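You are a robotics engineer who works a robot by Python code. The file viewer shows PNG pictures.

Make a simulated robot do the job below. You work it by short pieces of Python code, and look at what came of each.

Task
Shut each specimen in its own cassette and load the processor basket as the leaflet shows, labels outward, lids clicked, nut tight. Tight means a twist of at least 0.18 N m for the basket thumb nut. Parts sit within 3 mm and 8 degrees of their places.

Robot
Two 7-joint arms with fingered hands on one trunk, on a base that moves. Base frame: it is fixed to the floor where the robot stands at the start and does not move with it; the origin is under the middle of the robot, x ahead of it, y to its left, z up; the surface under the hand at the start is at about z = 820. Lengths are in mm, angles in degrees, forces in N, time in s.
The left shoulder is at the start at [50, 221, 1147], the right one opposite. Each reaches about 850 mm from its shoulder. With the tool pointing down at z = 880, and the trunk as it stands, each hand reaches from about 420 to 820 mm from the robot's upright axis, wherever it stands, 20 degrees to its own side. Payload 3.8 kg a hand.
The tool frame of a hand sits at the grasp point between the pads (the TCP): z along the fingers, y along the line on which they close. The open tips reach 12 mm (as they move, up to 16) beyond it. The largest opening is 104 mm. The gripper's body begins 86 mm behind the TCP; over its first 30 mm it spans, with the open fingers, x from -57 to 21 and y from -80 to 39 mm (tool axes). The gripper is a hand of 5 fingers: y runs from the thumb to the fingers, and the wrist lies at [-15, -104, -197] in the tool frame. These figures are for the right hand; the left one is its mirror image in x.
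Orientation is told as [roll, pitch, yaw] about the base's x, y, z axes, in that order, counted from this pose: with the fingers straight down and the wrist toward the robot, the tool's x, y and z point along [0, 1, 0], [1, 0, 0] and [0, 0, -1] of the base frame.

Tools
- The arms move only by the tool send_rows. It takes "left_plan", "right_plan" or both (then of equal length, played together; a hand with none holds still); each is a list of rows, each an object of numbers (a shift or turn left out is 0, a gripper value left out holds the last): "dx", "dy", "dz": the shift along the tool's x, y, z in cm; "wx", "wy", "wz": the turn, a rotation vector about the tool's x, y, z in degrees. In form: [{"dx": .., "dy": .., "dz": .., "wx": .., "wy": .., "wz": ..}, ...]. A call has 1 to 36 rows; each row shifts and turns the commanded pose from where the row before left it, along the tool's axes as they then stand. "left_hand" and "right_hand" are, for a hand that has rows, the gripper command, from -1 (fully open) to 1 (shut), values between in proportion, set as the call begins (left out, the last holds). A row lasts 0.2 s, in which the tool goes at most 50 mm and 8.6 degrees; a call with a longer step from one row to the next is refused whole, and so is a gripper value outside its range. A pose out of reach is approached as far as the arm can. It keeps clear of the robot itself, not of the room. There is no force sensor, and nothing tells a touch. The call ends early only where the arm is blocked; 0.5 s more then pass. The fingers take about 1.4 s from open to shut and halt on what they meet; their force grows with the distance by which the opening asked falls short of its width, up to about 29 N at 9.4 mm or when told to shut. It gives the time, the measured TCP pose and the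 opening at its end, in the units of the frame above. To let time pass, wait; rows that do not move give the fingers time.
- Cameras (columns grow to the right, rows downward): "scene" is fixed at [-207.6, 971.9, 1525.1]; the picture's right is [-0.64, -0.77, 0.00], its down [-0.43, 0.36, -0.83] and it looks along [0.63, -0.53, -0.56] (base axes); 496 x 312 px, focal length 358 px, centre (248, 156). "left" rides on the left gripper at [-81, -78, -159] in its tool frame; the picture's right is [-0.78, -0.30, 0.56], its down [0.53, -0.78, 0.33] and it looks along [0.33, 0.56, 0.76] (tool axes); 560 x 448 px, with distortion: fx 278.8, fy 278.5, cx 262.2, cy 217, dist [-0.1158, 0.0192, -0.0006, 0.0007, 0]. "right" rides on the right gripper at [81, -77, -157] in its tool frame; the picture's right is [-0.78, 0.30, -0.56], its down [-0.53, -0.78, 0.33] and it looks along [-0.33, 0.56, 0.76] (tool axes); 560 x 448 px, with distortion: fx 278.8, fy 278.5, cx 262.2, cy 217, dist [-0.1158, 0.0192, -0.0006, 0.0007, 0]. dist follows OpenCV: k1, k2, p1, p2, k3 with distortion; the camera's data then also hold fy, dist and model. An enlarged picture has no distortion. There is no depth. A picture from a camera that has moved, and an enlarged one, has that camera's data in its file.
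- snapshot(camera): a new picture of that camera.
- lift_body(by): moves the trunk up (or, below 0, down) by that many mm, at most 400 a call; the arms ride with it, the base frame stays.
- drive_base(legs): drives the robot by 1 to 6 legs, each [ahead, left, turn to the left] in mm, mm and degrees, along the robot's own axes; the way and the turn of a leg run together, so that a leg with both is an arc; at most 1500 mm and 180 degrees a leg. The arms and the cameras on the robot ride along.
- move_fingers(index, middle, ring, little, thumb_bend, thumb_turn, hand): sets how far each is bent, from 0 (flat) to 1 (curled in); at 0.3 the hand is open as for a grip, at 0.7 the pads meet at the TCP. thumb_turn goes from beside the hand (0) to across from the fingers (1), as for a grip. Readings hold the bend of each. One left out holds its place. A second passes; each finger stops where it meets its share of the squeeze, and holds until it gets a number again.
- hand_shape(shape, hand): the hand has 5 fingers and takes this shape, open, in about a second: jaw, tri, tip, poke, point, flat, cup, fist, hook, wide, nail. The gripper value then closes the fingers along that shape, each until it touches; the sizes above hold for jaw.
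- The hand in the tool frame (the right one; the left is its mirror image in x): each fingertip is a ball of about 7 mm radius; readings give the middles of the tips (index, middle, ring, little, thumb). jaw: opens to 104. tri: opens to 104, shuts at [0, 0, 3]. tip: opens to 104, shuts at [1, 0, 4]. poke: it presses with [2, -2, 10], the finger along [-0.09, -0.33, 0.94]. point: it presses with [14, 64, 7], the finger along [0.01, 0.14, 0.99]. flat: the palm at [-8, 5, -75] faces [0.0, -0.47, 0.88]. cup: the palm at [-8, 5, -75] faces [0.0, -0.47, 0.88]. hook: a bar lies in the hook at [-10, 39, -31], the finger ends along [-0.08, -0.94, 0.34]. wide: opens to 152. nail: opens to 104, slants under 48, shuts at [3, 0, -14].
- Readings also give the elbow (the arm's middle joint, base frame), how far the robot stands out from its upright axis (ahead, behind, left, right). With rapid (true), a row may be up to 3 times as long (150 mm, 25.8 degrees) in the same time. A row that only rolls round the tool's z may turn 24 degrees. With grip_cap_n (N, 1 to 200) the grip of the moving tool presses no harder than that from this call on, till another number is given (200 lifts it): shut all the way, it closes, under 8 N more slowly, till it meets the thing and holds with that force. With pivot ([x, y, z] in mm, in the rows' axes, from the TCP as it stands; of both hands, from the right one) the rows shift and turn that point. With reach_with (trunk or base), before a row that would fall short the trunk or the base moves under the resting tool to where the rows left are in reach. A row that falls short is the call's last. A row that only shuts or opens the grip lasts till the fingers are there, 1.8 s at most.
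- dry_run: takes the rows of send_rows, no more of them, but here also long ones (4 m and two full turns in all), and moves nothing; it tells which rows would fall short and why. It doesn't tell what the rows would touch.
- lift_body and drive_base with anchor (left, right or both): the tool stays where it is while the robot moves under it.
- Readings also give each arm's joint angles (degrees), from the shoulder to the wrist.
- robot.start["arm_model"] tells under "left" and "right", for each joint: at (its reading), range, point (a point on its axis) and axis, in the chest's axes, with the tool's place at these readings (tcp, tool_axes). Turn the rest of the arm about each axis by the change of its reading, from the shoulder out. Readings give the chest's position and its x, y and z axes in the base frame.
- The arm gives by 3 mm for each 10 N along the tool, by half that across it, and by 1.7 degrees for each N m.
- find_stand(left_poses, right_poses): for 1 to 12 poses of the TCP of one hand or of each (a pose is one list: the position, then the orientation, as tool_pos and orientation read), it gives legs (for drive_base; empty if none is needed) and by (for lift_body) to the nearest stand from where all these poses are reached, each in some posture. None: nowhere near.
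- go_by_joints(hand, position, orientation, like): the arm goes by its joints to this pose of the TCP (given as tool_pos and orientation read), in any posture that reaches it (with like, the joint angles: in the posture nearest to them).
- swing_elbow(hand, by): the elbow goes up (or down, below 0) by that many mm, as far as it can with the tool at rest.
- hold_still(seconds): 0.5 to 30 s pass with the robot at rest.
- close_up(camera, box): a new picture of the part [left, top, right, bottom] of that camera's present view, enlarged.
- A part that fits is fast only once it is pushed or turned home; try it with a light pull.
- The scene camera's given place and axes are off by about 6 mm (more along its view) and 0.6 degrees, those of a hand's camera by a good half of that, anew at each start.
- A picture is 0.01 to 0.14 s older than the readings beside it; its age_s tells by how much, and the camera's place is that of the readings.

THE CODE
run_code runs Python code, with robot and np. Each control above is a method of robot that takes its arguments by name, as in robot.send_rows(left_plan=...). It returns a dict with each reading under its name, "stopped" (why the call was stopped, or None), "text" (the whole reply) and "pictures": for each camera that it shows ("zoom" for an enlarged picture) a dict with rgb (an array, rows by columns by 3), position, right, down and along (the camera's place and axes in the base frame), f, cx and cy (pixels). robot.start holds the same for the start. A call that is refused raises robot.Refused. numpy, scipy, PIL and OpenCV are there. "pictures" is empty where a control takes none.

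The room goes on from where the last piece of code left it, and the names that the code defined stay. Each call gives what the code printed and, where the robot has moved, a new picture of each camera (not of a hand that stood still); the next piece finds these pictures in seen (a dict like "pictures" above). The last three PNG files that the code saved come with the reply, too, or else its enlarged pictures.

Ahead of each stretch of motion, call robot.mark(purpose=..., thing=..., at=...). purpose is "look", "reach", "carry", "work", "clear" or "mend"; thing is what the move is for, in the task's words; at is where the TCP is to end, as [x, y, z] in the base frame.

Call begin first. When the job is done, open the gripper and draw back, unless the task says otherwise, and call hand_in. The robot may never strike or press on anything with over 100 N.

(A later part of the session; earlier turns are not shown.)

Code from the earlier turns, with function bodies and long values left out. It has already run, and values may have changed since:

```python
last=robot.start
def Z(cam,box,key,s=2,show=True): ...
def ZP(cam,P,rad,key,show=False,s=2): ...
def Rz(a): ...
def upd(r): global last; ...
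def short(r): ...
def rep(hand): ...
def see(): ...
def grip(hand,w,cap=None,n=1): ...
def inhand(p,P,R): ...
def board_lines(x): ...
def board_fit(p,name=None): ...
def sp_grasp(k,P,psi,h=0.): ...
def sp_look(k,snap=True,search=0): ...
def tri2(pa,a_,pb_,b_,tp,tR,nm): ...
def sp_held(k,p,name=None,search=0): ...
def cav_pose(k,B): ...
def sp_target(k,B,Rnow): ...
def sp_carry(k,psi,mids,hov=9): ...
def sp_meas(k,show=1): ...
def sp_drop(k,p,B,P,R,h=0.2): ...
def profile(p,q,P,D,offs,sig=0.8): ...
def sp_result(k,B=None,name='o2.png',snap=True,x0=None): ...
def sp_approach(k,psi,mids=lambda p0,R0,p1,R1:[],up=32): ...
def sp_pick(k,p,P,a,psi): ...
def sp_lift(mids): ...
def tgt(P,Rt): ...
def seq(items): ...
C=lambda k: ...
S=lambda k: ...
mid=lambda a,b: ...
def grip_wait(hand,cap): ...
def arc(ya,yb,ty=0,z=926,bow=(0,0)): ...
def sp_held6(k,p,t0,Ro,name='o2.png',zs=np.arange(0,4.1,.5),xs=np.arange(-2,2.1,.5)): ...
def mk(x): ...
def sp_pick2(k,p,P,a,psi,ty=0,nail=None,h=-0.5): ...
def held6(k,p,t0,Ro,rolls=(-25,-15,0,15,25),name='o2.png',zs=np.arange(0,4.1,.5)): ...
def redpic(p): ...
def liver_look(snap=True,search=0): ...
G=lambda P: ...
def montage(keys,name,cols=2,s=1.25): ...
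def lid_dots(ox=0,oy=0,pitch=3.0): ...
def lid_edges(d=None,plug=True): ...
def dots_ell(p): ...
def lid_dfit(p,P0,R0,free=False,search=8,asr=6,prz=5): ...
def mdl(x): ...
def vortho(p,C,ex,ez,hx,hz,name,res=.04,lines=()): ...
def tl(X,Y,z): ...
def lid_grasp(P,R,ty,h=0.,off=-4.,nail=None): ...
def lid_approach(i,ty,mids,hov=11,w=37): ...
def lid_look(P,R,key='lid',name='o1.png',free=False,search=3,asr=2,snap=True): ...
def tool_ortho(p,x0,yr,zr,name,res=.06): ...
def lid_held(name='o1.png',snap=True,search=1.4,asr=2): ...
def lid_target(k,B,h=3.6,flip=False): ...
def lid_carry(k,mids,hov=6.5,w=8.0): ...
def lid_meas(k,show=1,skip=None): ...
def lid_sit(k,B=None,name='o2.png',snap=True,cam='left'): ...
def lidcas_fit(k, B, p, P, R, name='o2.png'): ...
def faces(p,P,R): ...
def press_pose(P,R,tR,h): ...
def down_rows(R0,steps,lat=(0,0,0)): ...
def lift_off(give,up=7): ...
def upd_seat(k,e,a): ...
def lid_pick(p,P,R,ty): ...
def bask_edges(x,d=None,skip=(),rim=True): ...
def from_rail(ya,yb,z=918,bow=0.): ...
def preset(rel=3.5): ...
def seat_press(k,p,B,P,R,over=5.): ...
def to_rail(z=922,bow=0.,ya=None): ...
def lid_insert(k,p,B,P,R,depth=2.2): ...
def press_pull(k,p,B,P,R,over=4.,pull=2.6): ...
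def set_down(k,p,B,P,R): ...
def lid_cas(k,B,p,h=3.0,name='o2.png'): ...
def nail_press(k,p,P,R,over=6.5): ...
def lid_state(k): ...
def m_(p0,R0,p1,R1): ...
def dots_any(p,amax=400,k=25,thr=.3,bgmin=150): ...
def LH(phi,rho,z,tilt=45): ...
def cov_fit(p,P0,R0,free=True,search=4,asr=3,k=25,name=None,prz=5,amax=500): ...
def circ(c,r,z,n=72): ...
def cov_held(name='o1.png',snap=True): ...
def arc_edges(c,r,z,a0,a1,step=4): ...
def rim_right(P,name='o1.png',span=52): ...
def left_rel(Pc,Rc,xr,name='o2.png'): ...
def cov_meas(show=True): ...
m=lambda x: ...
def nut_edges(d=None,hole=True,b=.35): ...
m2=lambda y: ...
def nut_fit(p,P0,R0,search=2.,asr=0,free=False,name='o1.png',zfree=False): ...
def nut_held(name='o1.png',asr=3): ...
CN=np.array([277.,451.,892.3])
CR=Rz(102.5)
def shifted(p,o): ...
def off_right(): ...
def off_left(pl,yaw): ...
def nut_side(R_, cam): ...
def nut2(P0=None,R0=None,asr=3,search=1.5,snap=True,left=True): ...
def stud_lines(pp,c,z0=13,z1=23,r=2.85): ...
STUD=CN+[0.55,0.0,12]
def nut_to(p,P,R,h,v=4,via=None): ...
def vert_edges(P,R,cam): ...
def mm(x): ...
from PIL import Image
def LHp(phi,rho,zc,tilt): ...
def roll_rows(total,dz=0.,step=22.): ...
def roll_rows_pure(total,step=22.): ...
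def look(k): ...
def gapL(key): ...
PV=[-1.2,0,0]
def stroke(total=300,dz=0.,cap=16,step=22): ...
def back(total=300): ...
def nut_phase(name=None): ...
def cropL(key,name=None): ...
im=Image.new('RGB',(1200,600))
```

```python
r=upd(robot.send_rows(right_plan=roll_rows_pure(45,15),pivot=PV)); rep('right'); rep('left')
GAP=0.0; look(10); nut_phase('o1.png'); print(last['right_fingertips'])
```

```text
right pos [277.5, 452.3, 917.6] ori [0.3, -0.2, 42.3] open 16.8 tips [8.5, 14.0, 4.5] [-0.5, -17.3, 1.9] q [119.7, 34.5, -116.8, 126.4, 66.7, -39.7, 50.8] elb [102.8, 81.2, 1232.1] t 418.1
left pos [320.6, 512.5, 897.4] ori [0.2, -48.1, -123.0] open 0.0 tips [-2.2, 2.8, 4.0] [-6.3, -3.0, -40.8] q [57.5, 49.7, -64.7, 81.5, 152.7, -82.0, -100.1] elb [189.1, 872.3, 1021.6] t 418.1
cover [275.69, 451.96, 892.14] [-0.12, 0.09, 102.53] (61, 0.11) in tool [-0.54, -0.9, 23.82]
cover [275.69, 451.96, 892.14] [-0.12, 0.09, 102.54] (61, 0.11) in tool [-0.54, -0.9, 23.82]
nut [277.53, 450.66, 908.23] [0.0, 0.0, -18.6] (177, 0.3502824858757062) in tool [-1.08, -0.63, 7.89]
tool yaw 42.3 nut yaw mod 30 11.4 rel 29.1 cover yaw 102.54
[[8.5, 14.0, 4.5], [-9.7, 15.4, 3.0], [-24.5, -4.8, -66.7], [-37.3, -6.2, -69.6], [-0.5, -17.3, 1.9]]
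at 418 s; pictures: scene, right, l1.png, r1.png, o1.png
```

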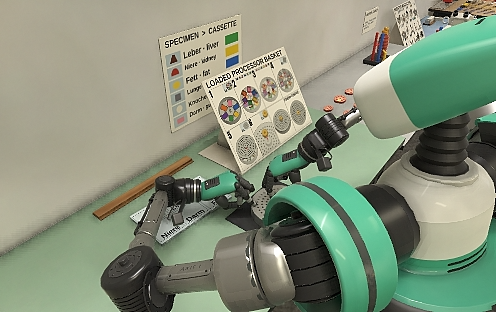

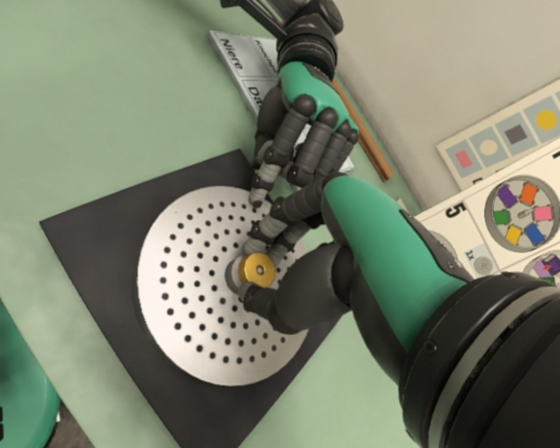

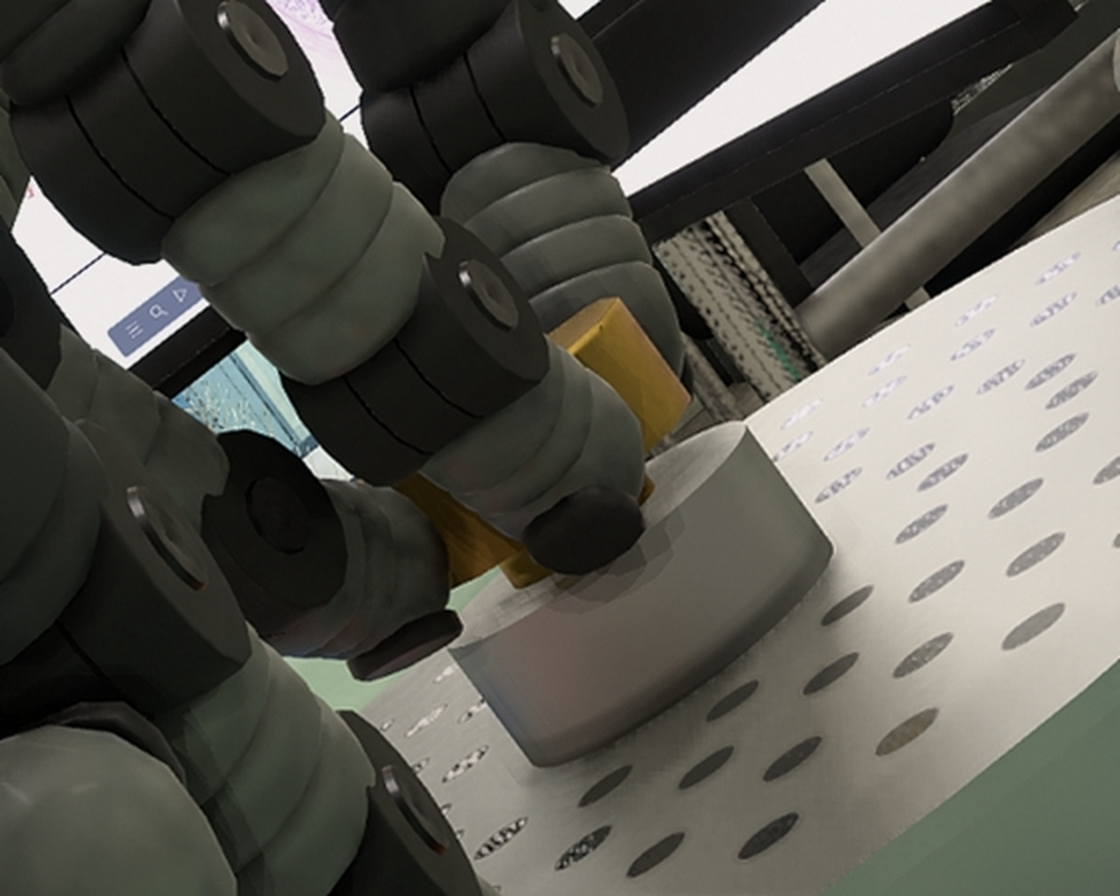

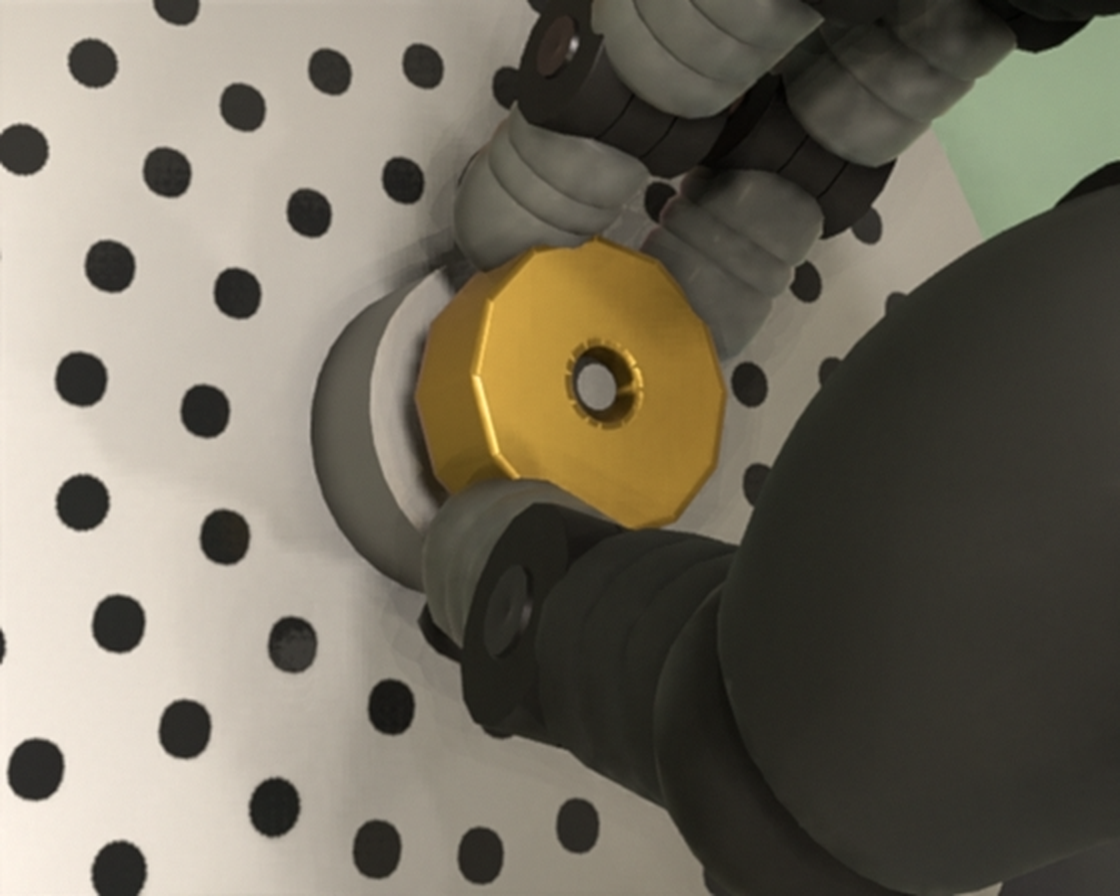

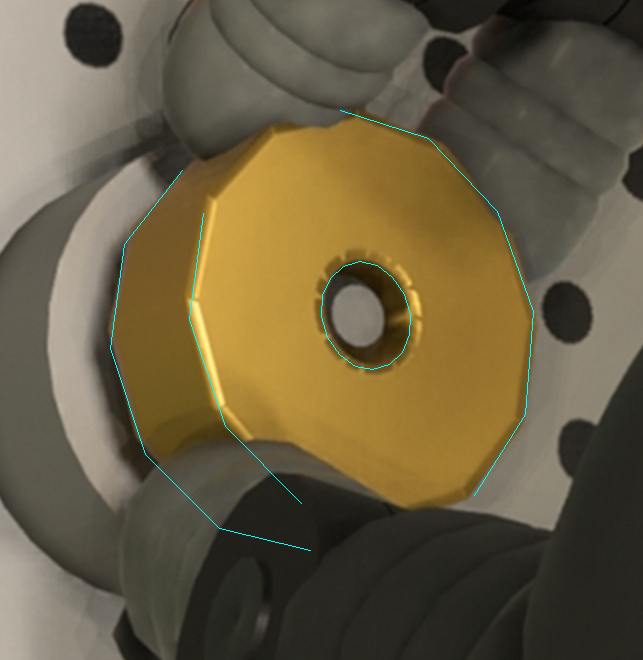

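```python
r=upd(robot.send_rows(right_plan=roll_rows_pure(45,15),pivot=PV)); rep('right'); rep('left')
GAP=-0.1; look(11); nut_phase('o1.png'); print(last['right_fingertips'])
```

```text
right pos [278.9, 452.4, 916.4] ori [0.5, 0.0, -2.7] open 16.9 tips [7.6, 13.1, 4.1] [-0.8, -17.4, 2.0] q [116.6, 22.2, -110.8, 127.5, 57.4, -74.1, 104.6] elb [136.8, 136.0, 1227.5] t 419.3
left pos [320.6, 512.6, 897.4] ori [0.1, -48.1, -123.1] open 0.0 tips [-2.2, 2.8, 4.0] [-6.3, -3.0, -40.8] q [57.5, 49.6, -64.7, 81.5, 152.7, -82.0, -100.1] elb [189.6, 870.8, 1022.1] t 419.3
cover [276.82, 450.75, 892.46] [-0.01, 0.12, 102.37] (64, 0.12) in tool [-1.65, -1.18, 23.81]
cover [276.82, 450.75, 892.45] [-0.01, 0.12, 102.37] (64, 0.13) in tool [-1.66, -1.17, 23.81]
nut [277.73, 450.71, 908.13] [0.0, 0.0, -8.0] (207, 0.6038647342995169) in tool [-1.81, -0.38, 7.98]
tool yaw -2.7 nut yaw mod 30 22.0 rel 24.7 cover yaw 102.37
[[7.6, 13.1, 4.1], [-9.7, 15.4, 3.0], [-24.5, -4.8, -66.7], [-37.3, -6.2, -69.6], [-0.8, -17.4, 2.0]]
at 419 s; pictures: scene, right, l1.png, r1.png, o1.png
```

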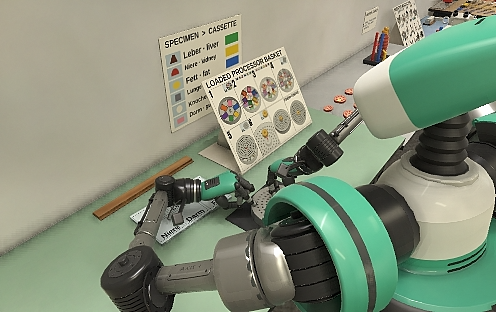

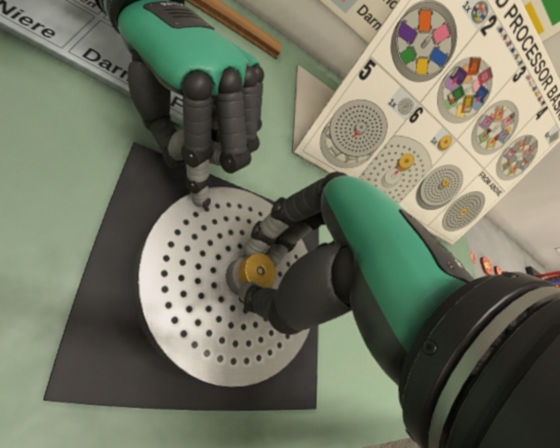

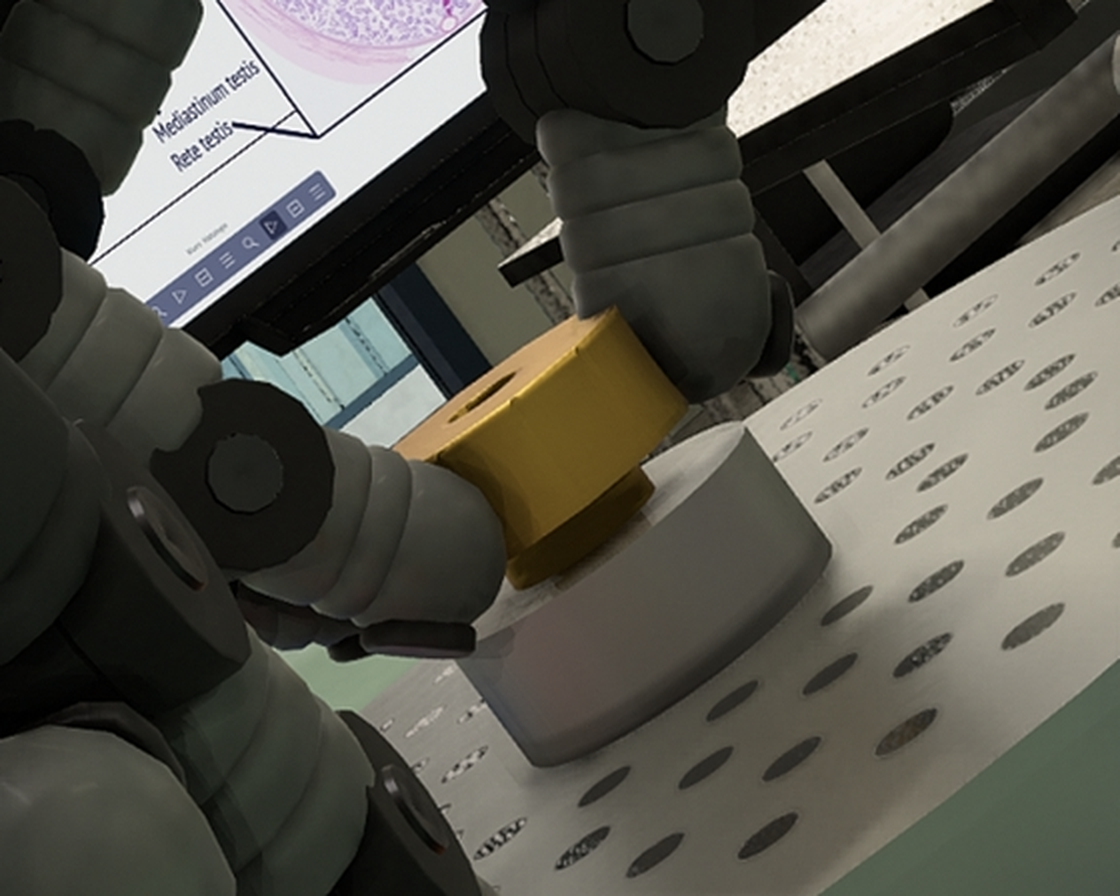

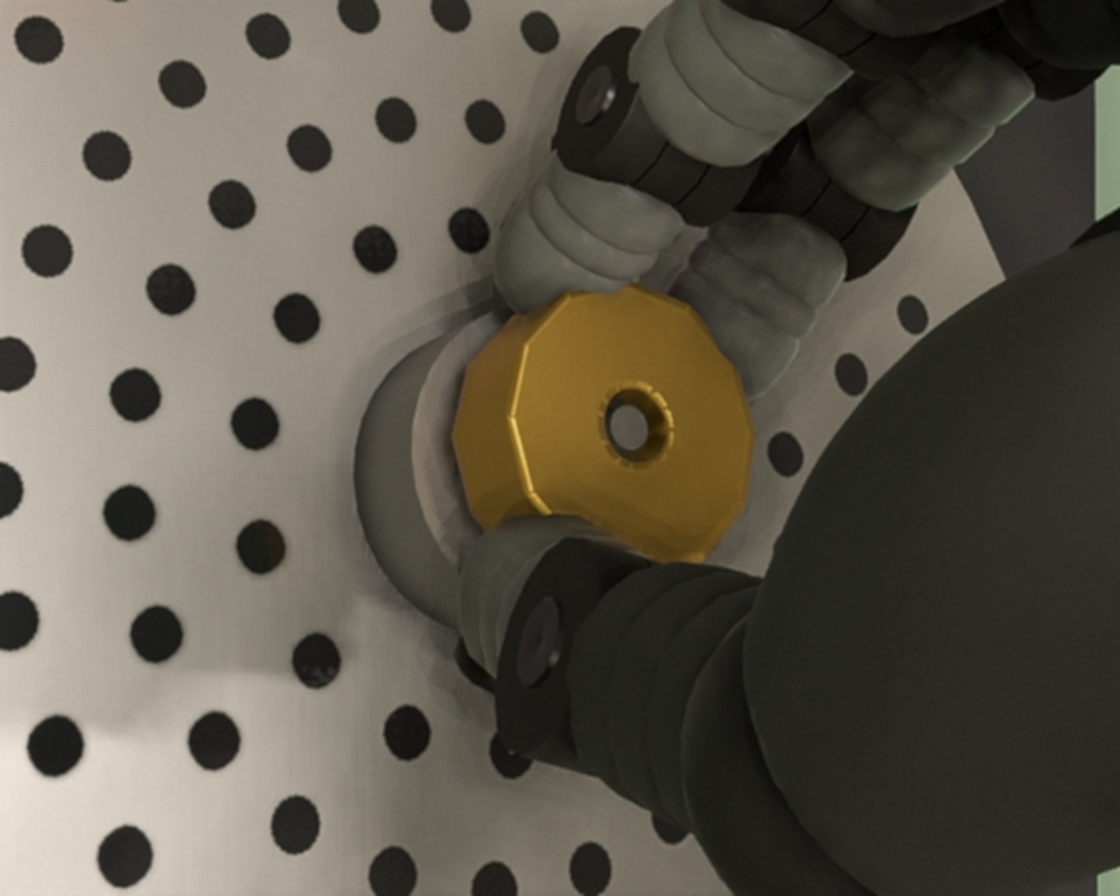

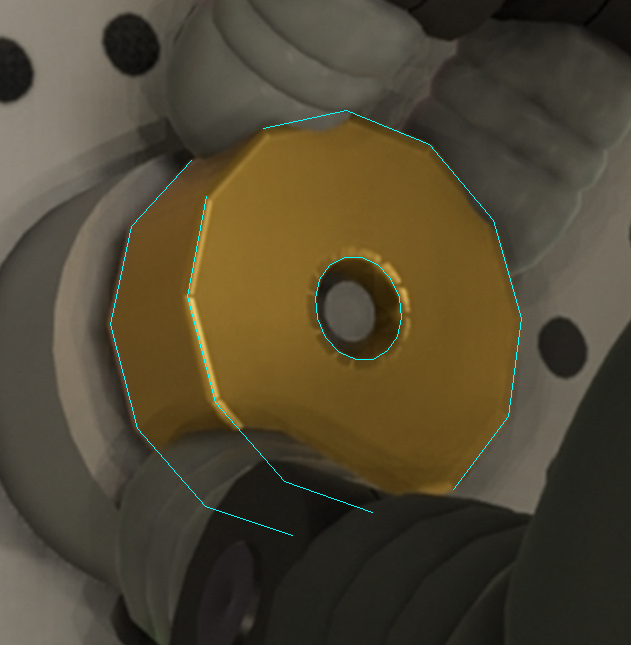

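```python
r=upd(robot.send_rows(right_plan=roll_rows_pure(45,15),pivot=PV)); rep('right'); rep('left')
GAP=-0.2; look(12); nut_phase('o1.png'); print(last['right_fingertips'])
```

```text
right pos [277.9, 452.8, 916.7] ori [0.2, 0.1, -47.8] open 16.9 tips [7.6, 13.1, 4.1] [-0.8, -17.4, 2.0] q [112.3, 7.1, -106.1, 112.8, 74.2, -99.8, 140.2] elb [170.8, 208.5, 1217.6] t 420.5
left pos [320.9, 512.7, 897.2] ori [0.1, -48.1, -123.0] open 0.0 tips [-2.2, 2.8, 4.0] [-6.3, -3.0, -40.8] q [57.5, 49.6, -64.7, 81.4, 152.7, -82.0, -100.2] elb [190.2, 874.5, 1023.3] t 420.5
cover [277.93, 453.02, 892.76] [0.07, 0.04, 102.47] (60, 0.12) in tool [-2.39, -0.74, 23.78]
cover [277.93, 453.02, 892.76] [0.07, 0.05, 102.47] (60, 0.12) in tool [-2.39, -0.74, 23.78]
nut [277.72, 450.69, 908.03] [0.0, 0.0, 8.3] (202, 0.5792079207920792) in tool [-2.06, -0.02, 8.05]
tool yaw -47.8 nut yaw mod 30 8.3 rel 26.1 cover yaw 102.47
[[7.6, 13.1, 4.1], [-10.2, 15.4, 2.8], [-24.5, -4.8, -66.7], [-37.3, -6.2, -69.6], [-0.8, -17.4, 2.0]]
at 420 s; pictures: scene, right, l1.png, r1.png, o1.png
```

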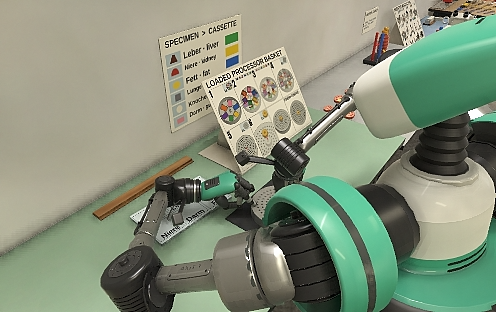

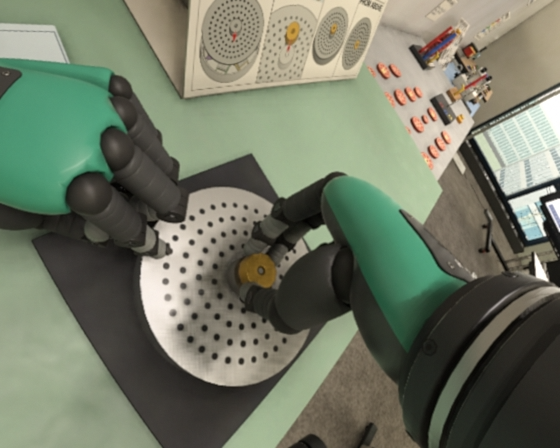

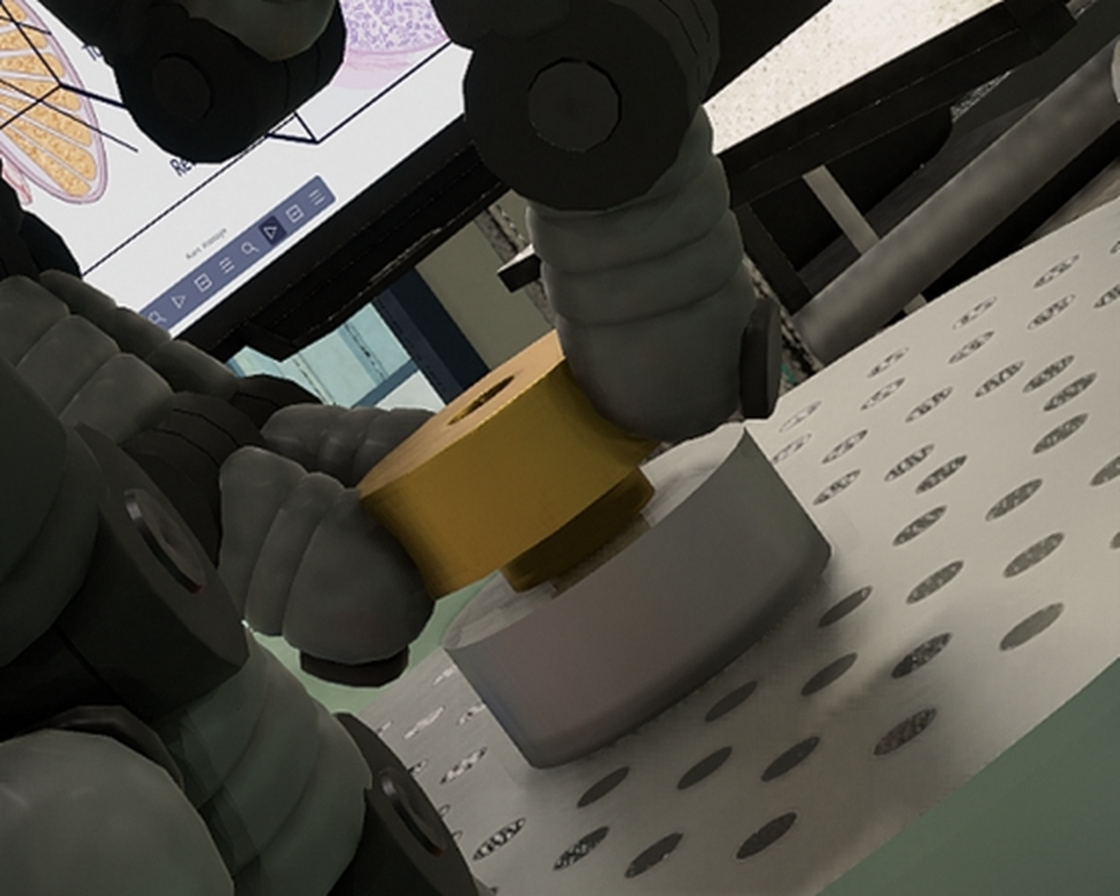

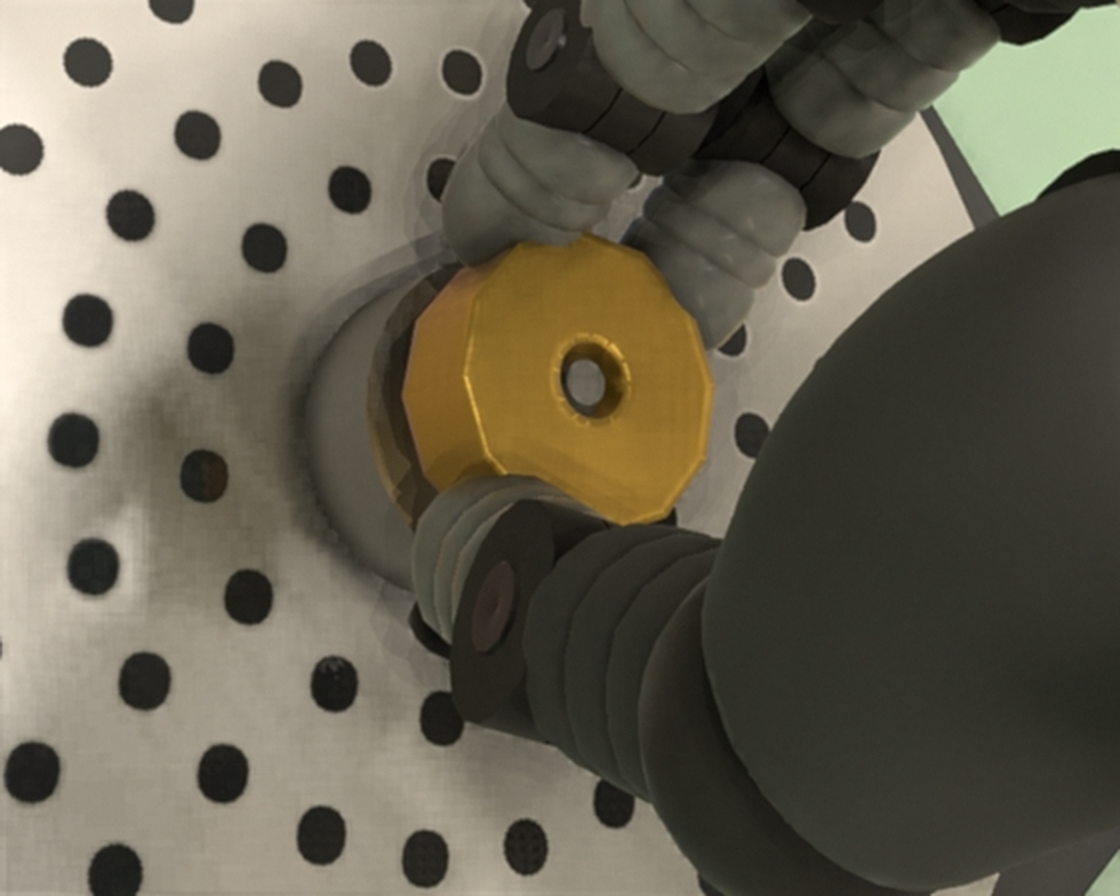

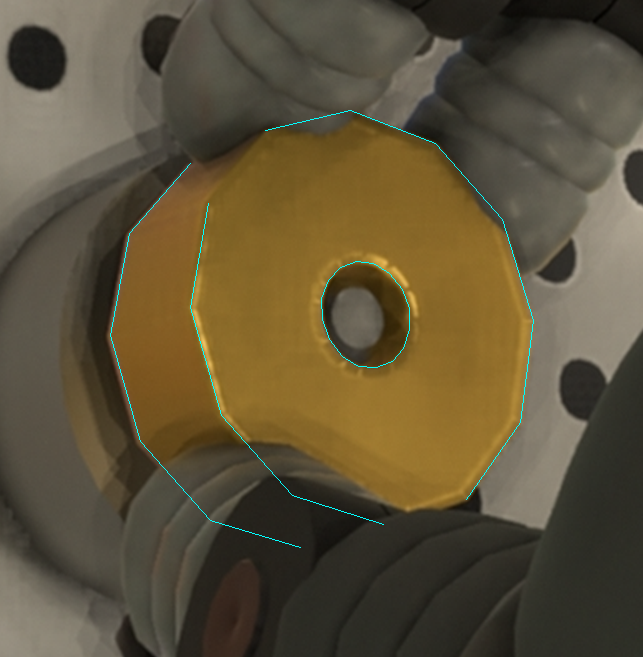

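```python
r=upd(robot.send_rows(right_plan=roll_rows_pure(45,15),pivot=PV)); rep('right'); rep('left')
GAP=-0.3; look(13); nut_phase('o1.png'); print(last['right_fingertips'])
```

```text
right pos [280.1, 451.9, 916.7] ori [0.0, -0.1, -92.8] open 17.2 tips [9.1, 12.6, 3.0] [-3.3, -17.3, 1.9] q [110.2, -1.8, -105.7, 92.5, 96.6, -110.5, 171.7] elb [182.7, 251.8, 1201.6] t 421.8
left pos [321.1, 512.9, 897.2] ori [0.1, -48.1, -123.1] open 0.0 tips [-2.3, 4.2, 3.9] [-6.3, -3.0, -40.8] q [57.7, 49.9, -64.6, 82.1, 152.8, -81.8, -99.9] elb [190.6, 875.4, 1021.8] t 421.8
cover [277.44, 452.28, 892.39] [0.11, -0.02, 102.42] (62, 0.11) in tool [-3.33, -0.03, 23.7]
cover [277.45, 452.29, 892.39] [0.11, -0.02, 102.42] (62, 0.11) in tool [-3.33, -0.03, 23.7]
nut [277.47, 450.62, 907.93] [0.0, 0.0, 4.4] (211, 0.6161137440758294) in tool [-2.85, 0.38, 8.07]
tool yaw -92.8 nut yaw mod 30 4.4 rel 7.2 cover yaw 102.42
[[9.1, 12.6, 3.0], [-8.8, 17.0, 3.1], [-24.5, -4.8, -66.7], [-37.3, -6.2, -69.6], [-3.3, -17.3, 1.9]]
at 422 s; pictures: scene, right, l1.png, r1.png, o1.png
```

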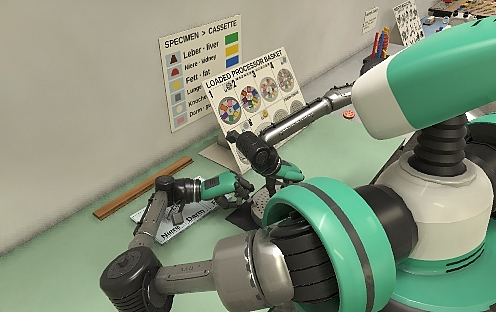

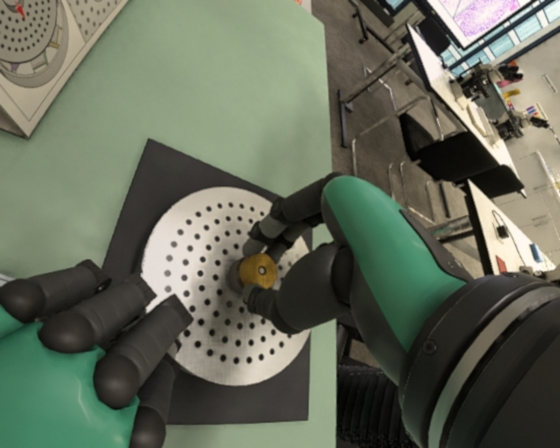

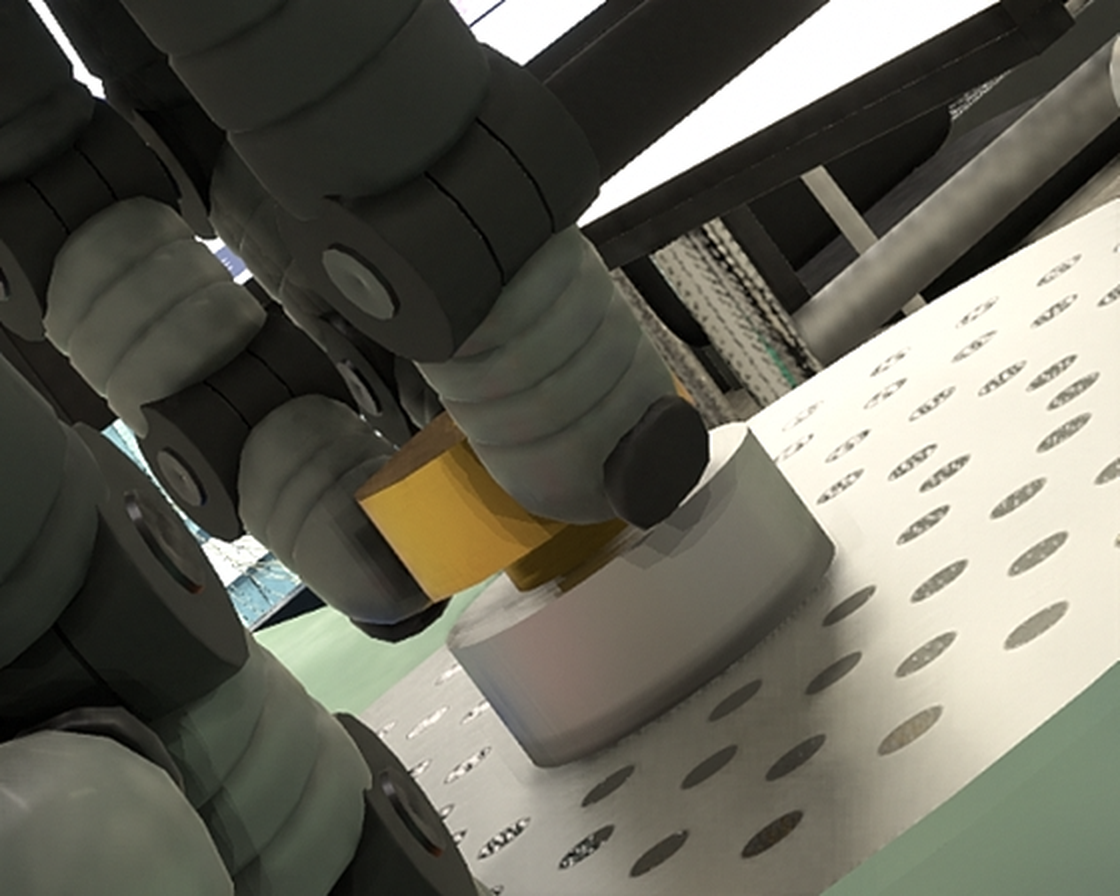

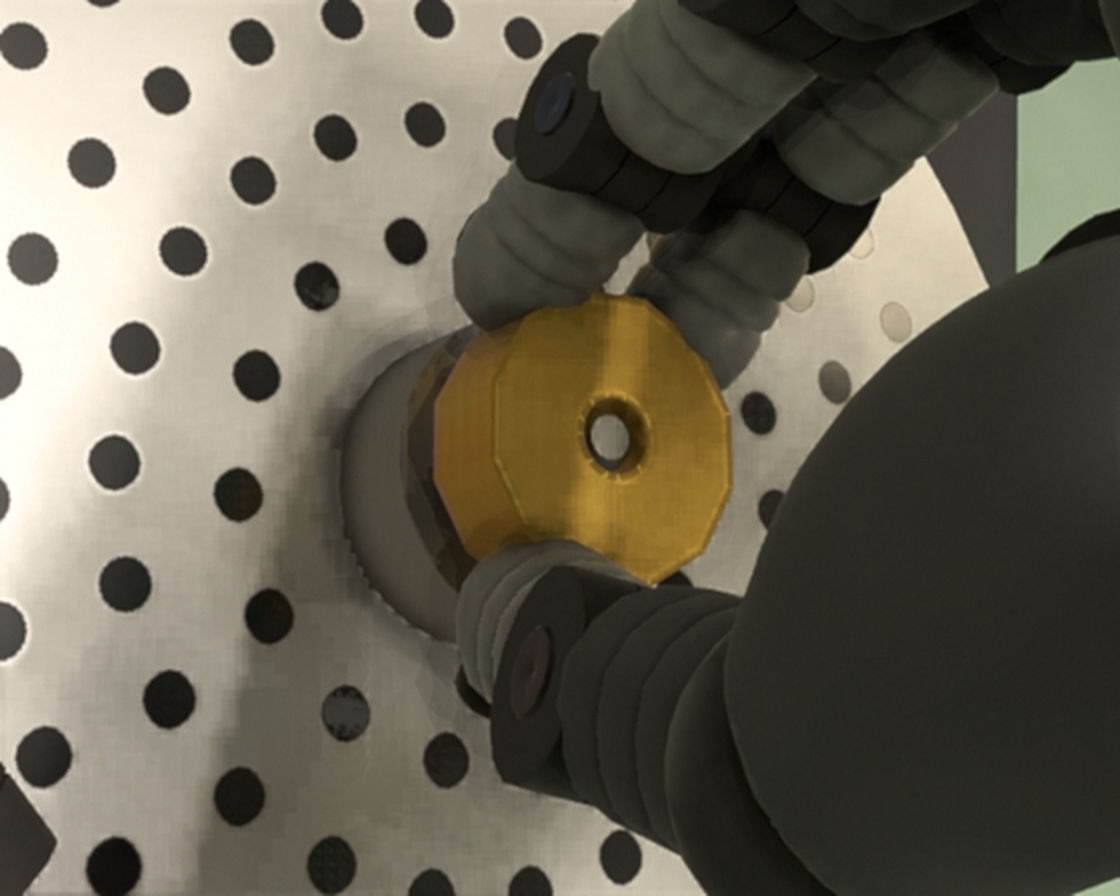

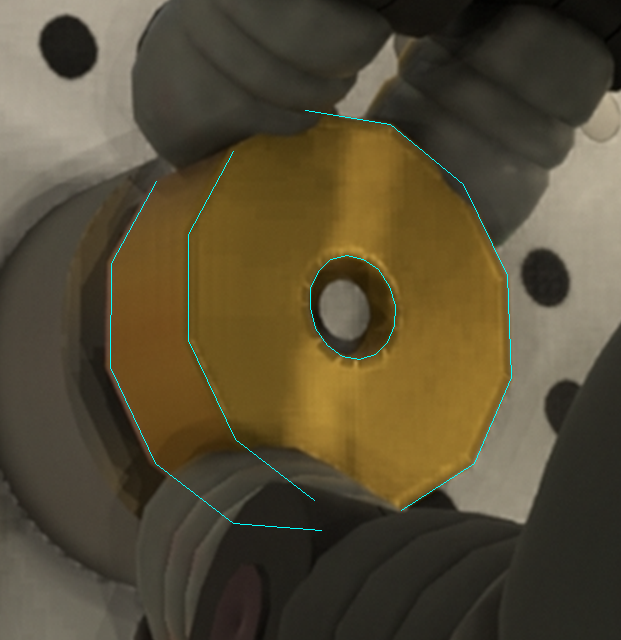

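```python
rows=roll_rows_pure(14,7)
d=robot.dry_run(right_plan=rows,pivot=PV); print(short(d))
r=upd(robot.send_rows(right_plan=rows,pivot=PV)); rep('right'); rep('left')
GAP=-0.3; look(14); nut_phase('o1.png'); print(last['right_fingertips'])
```

```text
every row is in reach
right pos [281.3, 451.2, 916.0] ori [0.0, 0.1, -106.6] open 17.0 tips [9.1, 12.6, 3.0] [-3.3, -17.3, 1.9] q [129.7, -13.0, -125.5, 86.4, 125.8, -92.7, 172.3] elb [153.1, 310.9, 1279.7] t 422.9
left pos [321.0, 512.5, 897.3] ori [0.1, -48.1, -123.1] open 0.0 tips [-1.9, 3.1, 3.8] [-6.3, -3.0, -40.8] q [57.4, 49.7, -64.4, 81.7, 152.6, -82.0, -100.0] elb [187.7, 873.2, 1018.7] t 422.9
cover [277.23, 451.21, 893.99] [0.19, -0.11, 102.47] (55, 0.13) in tool [-4.06, 0.6, 23.36]
cover [277.22, 451.21, 893.98] [0.19, -0.11, 102.47] (55, 0.13) in tool [-4.06, 0.6, 23.36]
nut [277.52, 450.69, 907.93] [0.0, 0.0, -7.6] (210, 0.6857142857142857) in tool [-3.51, 0.74, 7.73]
tool yaw -106.6 nut yaw mod 30 22.4 rel 9.0 cover yaw 102.47
[[9.1, 12.6, 3.0], [-10.0, 16.1, 3.1], [-24.5, -4.8, -66.7], [-37.3, -6.2, -69.6], [-3.3, -17.3, 1.9]]
at 423 s; pictures: scene, right, l1.png, r1.png, o1.png
```

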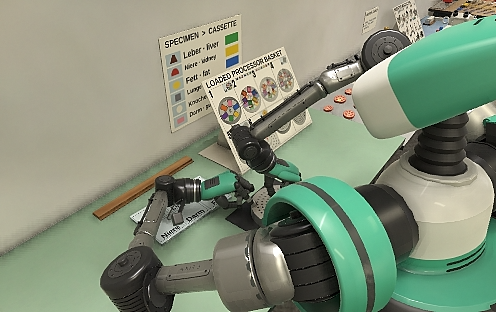

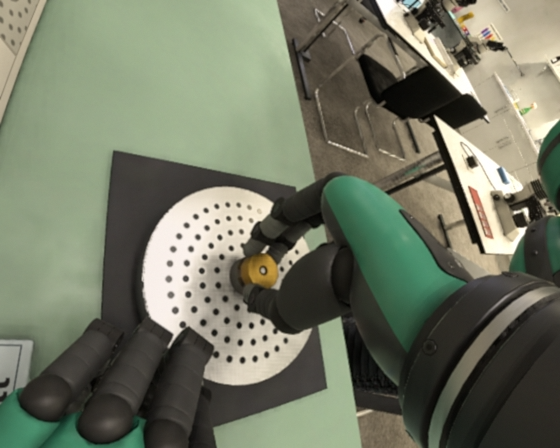

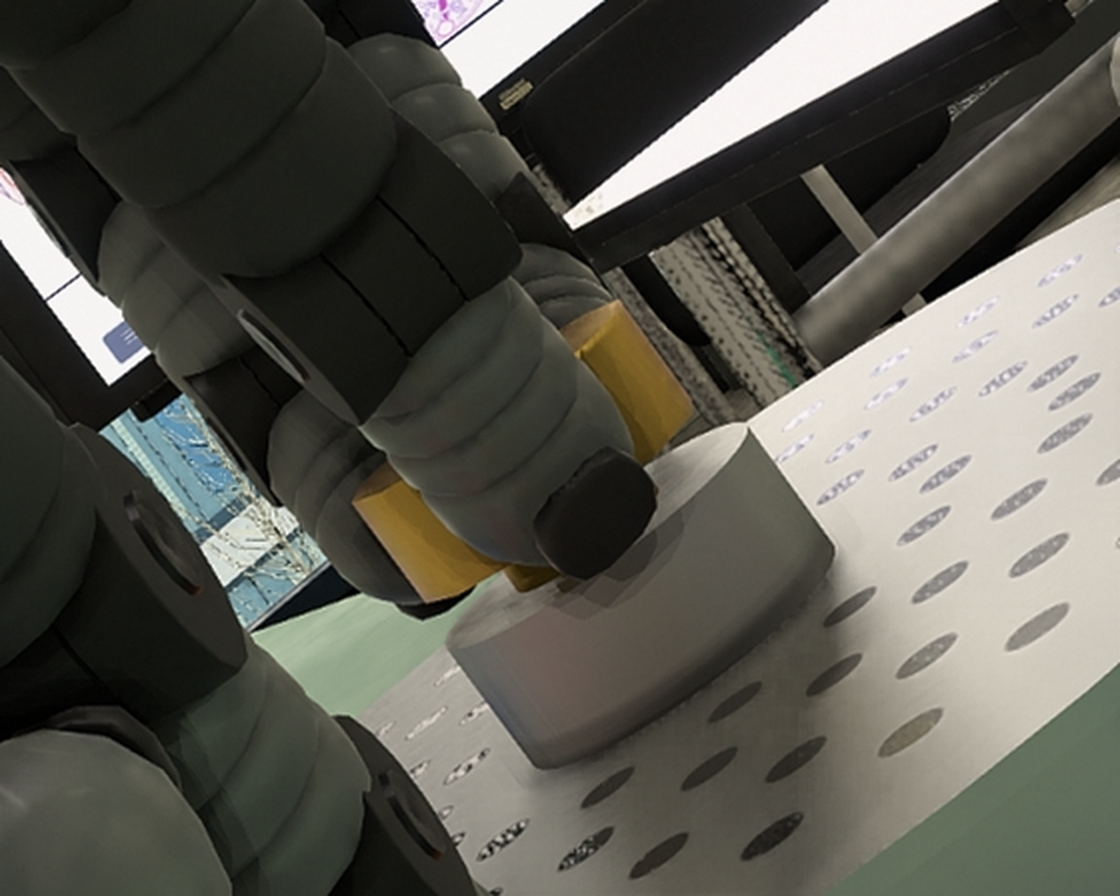

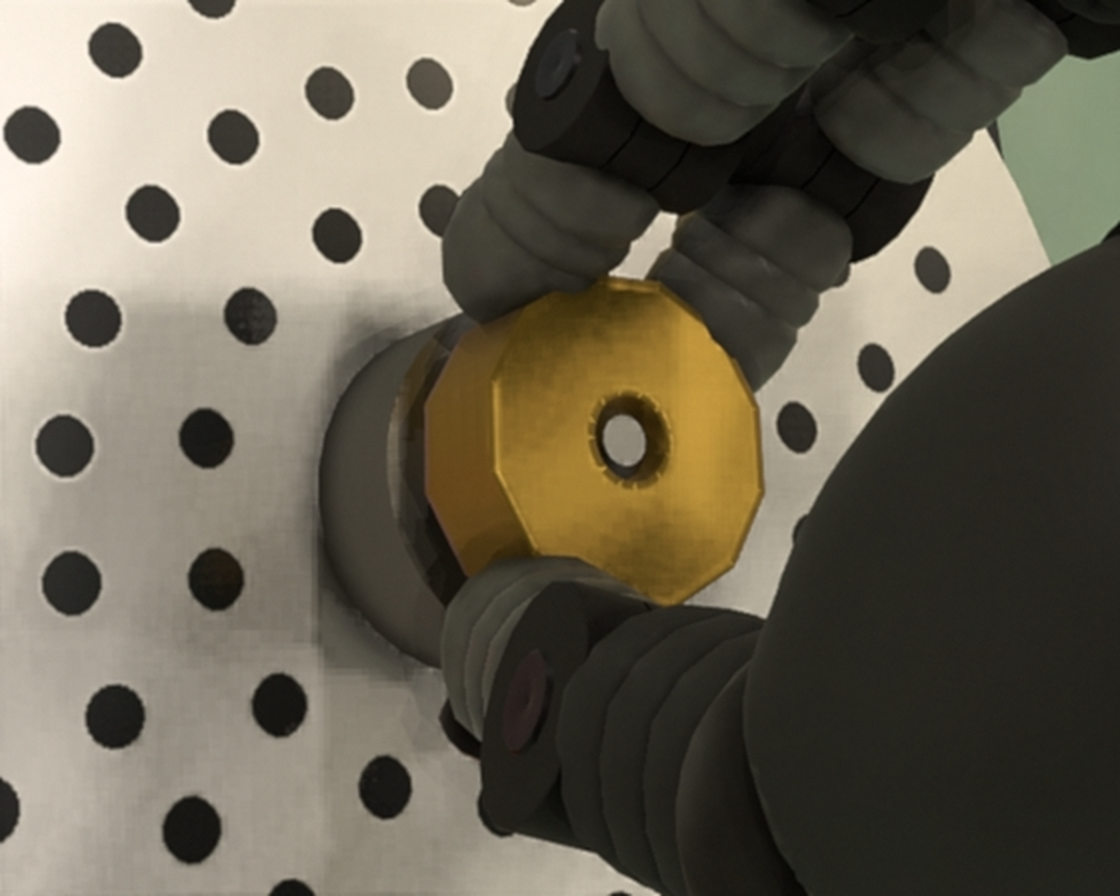

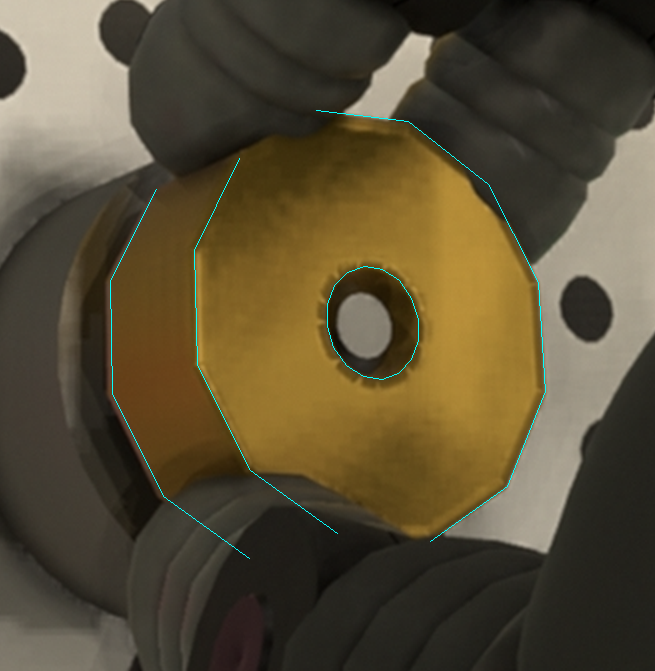

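```python
def cov_in_tool(n=3):
    out=[]
    for k in range(n):
        upd(robot.snapshot(camera='right'))
        pz=ZP('right',CN,55,'cov_h')
        import io,contextlib
        with contextlib.redirect_stdout(io.StringIO()): P,R,inf=cov_fit(pz,CN,CR,search=4,asr=3,k=29,amax=700,free=False)
        t,Ro=inhand(pz,P,R); out.append(list(t)+[np.degrees(np.arctan2(Ro[1,0],Ro[0,0]))])
    out=np.array(out); print('cover in tool',np.round(out.mean(0),3).tolist(),'sd',np.round(out.std(0),3).tolist(),'tool yaw',last['right_orientation'],'q',last['right_joint angles']); return out.mean(0)
c_a=cov_in_tool(); upd(robot.snapshot(camera='left')); La=Z('left',[250,130,460,298],'La',show=False)
grip('right',38)
c_b=cov_in_tool(); upd(robot.snapshot(camera='left')); Lb=Z('left',[250,130,460,298],'Lb',show=False)
print('change',np.round(c_b-c_a,3))
see(); nut_phase('o1.png'); print(last['right_fingertips'])
```

```text
cover in tool [-4.061, 0.596, 23.364, -119.199] sd [0.0, 0.0, 0.001, 0.0] tool yaw [0.0, 0.1, -106.6] q [129.7, -13.0, -125.5, 86.4, 125.8, -92.7, 172.3]
right pos [279.3, 452.2, 916.1] ori [-0.2, 0.2, -106.9] open 39.4 tips [8.4, 26.5, 3.7] [0.6, -27.2, 2.7] q [129.6, -12.9, -125.3, 86.4, 125.9, -92.9, 172.6] elb [152.5, 308.5, 1281.0] t 424.4
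cover in tool [-2.487, 0.704, 23.402, -119.453] sd [0.0, 0.0, 0.001, 0.0] tool yaw [-0.2, 0.2, -106.9] q [129.6, -12.9, -125.3, 86.4, 125.9, -92.9, 172.6]
change [ 1.6  0.1  0.  -0.3]
cover [278.39, 451.17, 893.05] [0.18, -0.05, 102.44] (53, 0.13) in tool [-2.49, 0.7, 23.4]
nut [277.47, 450.73, 907.93] [0.0, 0.0, -7.3] (220, 0.759090909090909) in tool [-2.03, 0.83, 7.77]
tool yaw -106.9 nut yaw mod 30 22.7 rel 9.6 cover yaw 102.44
[[8.4, 26.5, 3.7], [-8.8, 26.0, 4.2], [-25.2, -6.3, -58.2], [-36.0, -7.2, -64.2], [0.6, -27.2, 2.7]]
at 424 s; pictures: scene, right, o1.png
```

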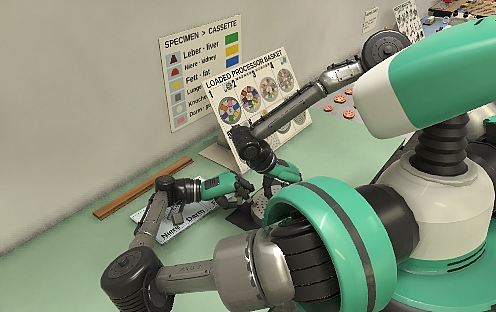

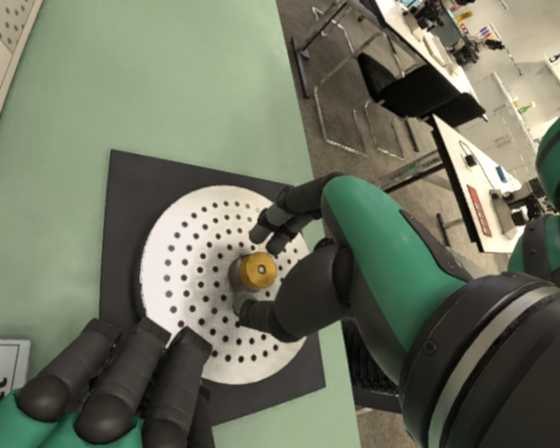

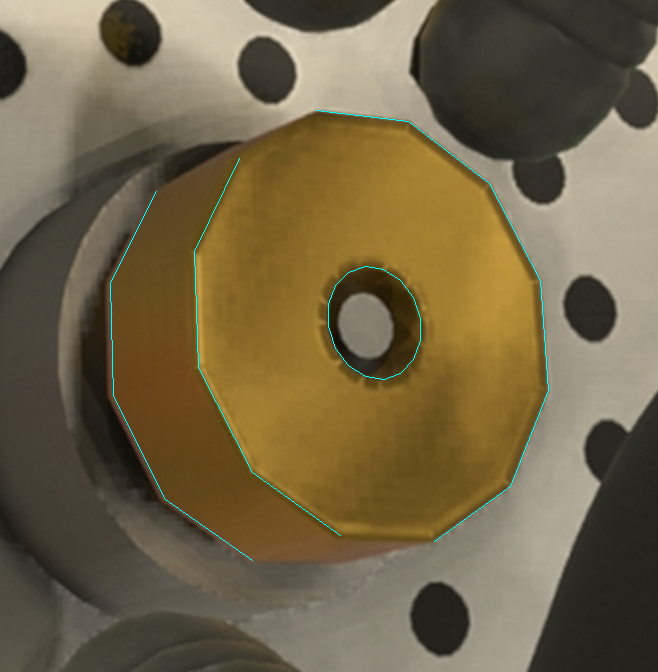

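```python
robot.mark(purpose='work',thing='basket thumb nut',at=[float(CN[0]+.5),float(CN[1]),916.])
rows=roll_rows_pure(-130,23)
d=robot.dry_run(right_plan=rows,pivot=PV); print(short(d))
r=upd(robot.send_rows(right_plan=rows,pivot=PV)); rep('right'); rep('left')
see(); nut_phase('o1.png'); c0=cov_in_tool(1)
```

```text
every row is in reach
right pos [276.5, 453.7, 916.5] ori [0.3, -0.2, 23.4] open 39.4 tips [8.4, 26.5, 3.7] [0.6, -27.2, 2.7] q [128.9, 25.8, -123.1, 129.3, 57.7, -46.1, 84.8] elb [107.7, 121.1, 1273.2] t 426.5
left pos [320.9, 512.6, 897.3] ori [0.1, -48.1, -123.0] open 0.0 tips [-1.9, 3.1, 3.8] [-6.3, -3.0, -40.8] q [57.4, 49.6, -64.5, 81.5, 152.6, -82.0, -100.0] elb [191.3, 873.7, 1021.5] t 426.5
cover [276.5, 451.65, 892.11] [-0.04, 0.05, 102.49] (60, 0.11) in tool [-0.81, -1.16, 23.67]
nut [277.73, 450.72, 907.93] [0.0, 0.0, -7.2] (207, 0.6714975845410628) in tool [-1.29, -0.51, 8.05]
tool yaw 23.4 nut yaw mod 30 22.8 rel 29.4 cover yaw 102.49
cover in tool [-0.807, -1.163, 23.674, 10.797] sd [0.0, 0.0, 0.0, 0.0] tool yaw [0.3, -0.2, 23.4] q [128.9, 25.8, -123.1, 129.3, 57.7, -46.1, 84.8]
at 426 s; pictures: scene, right, o1.png
```

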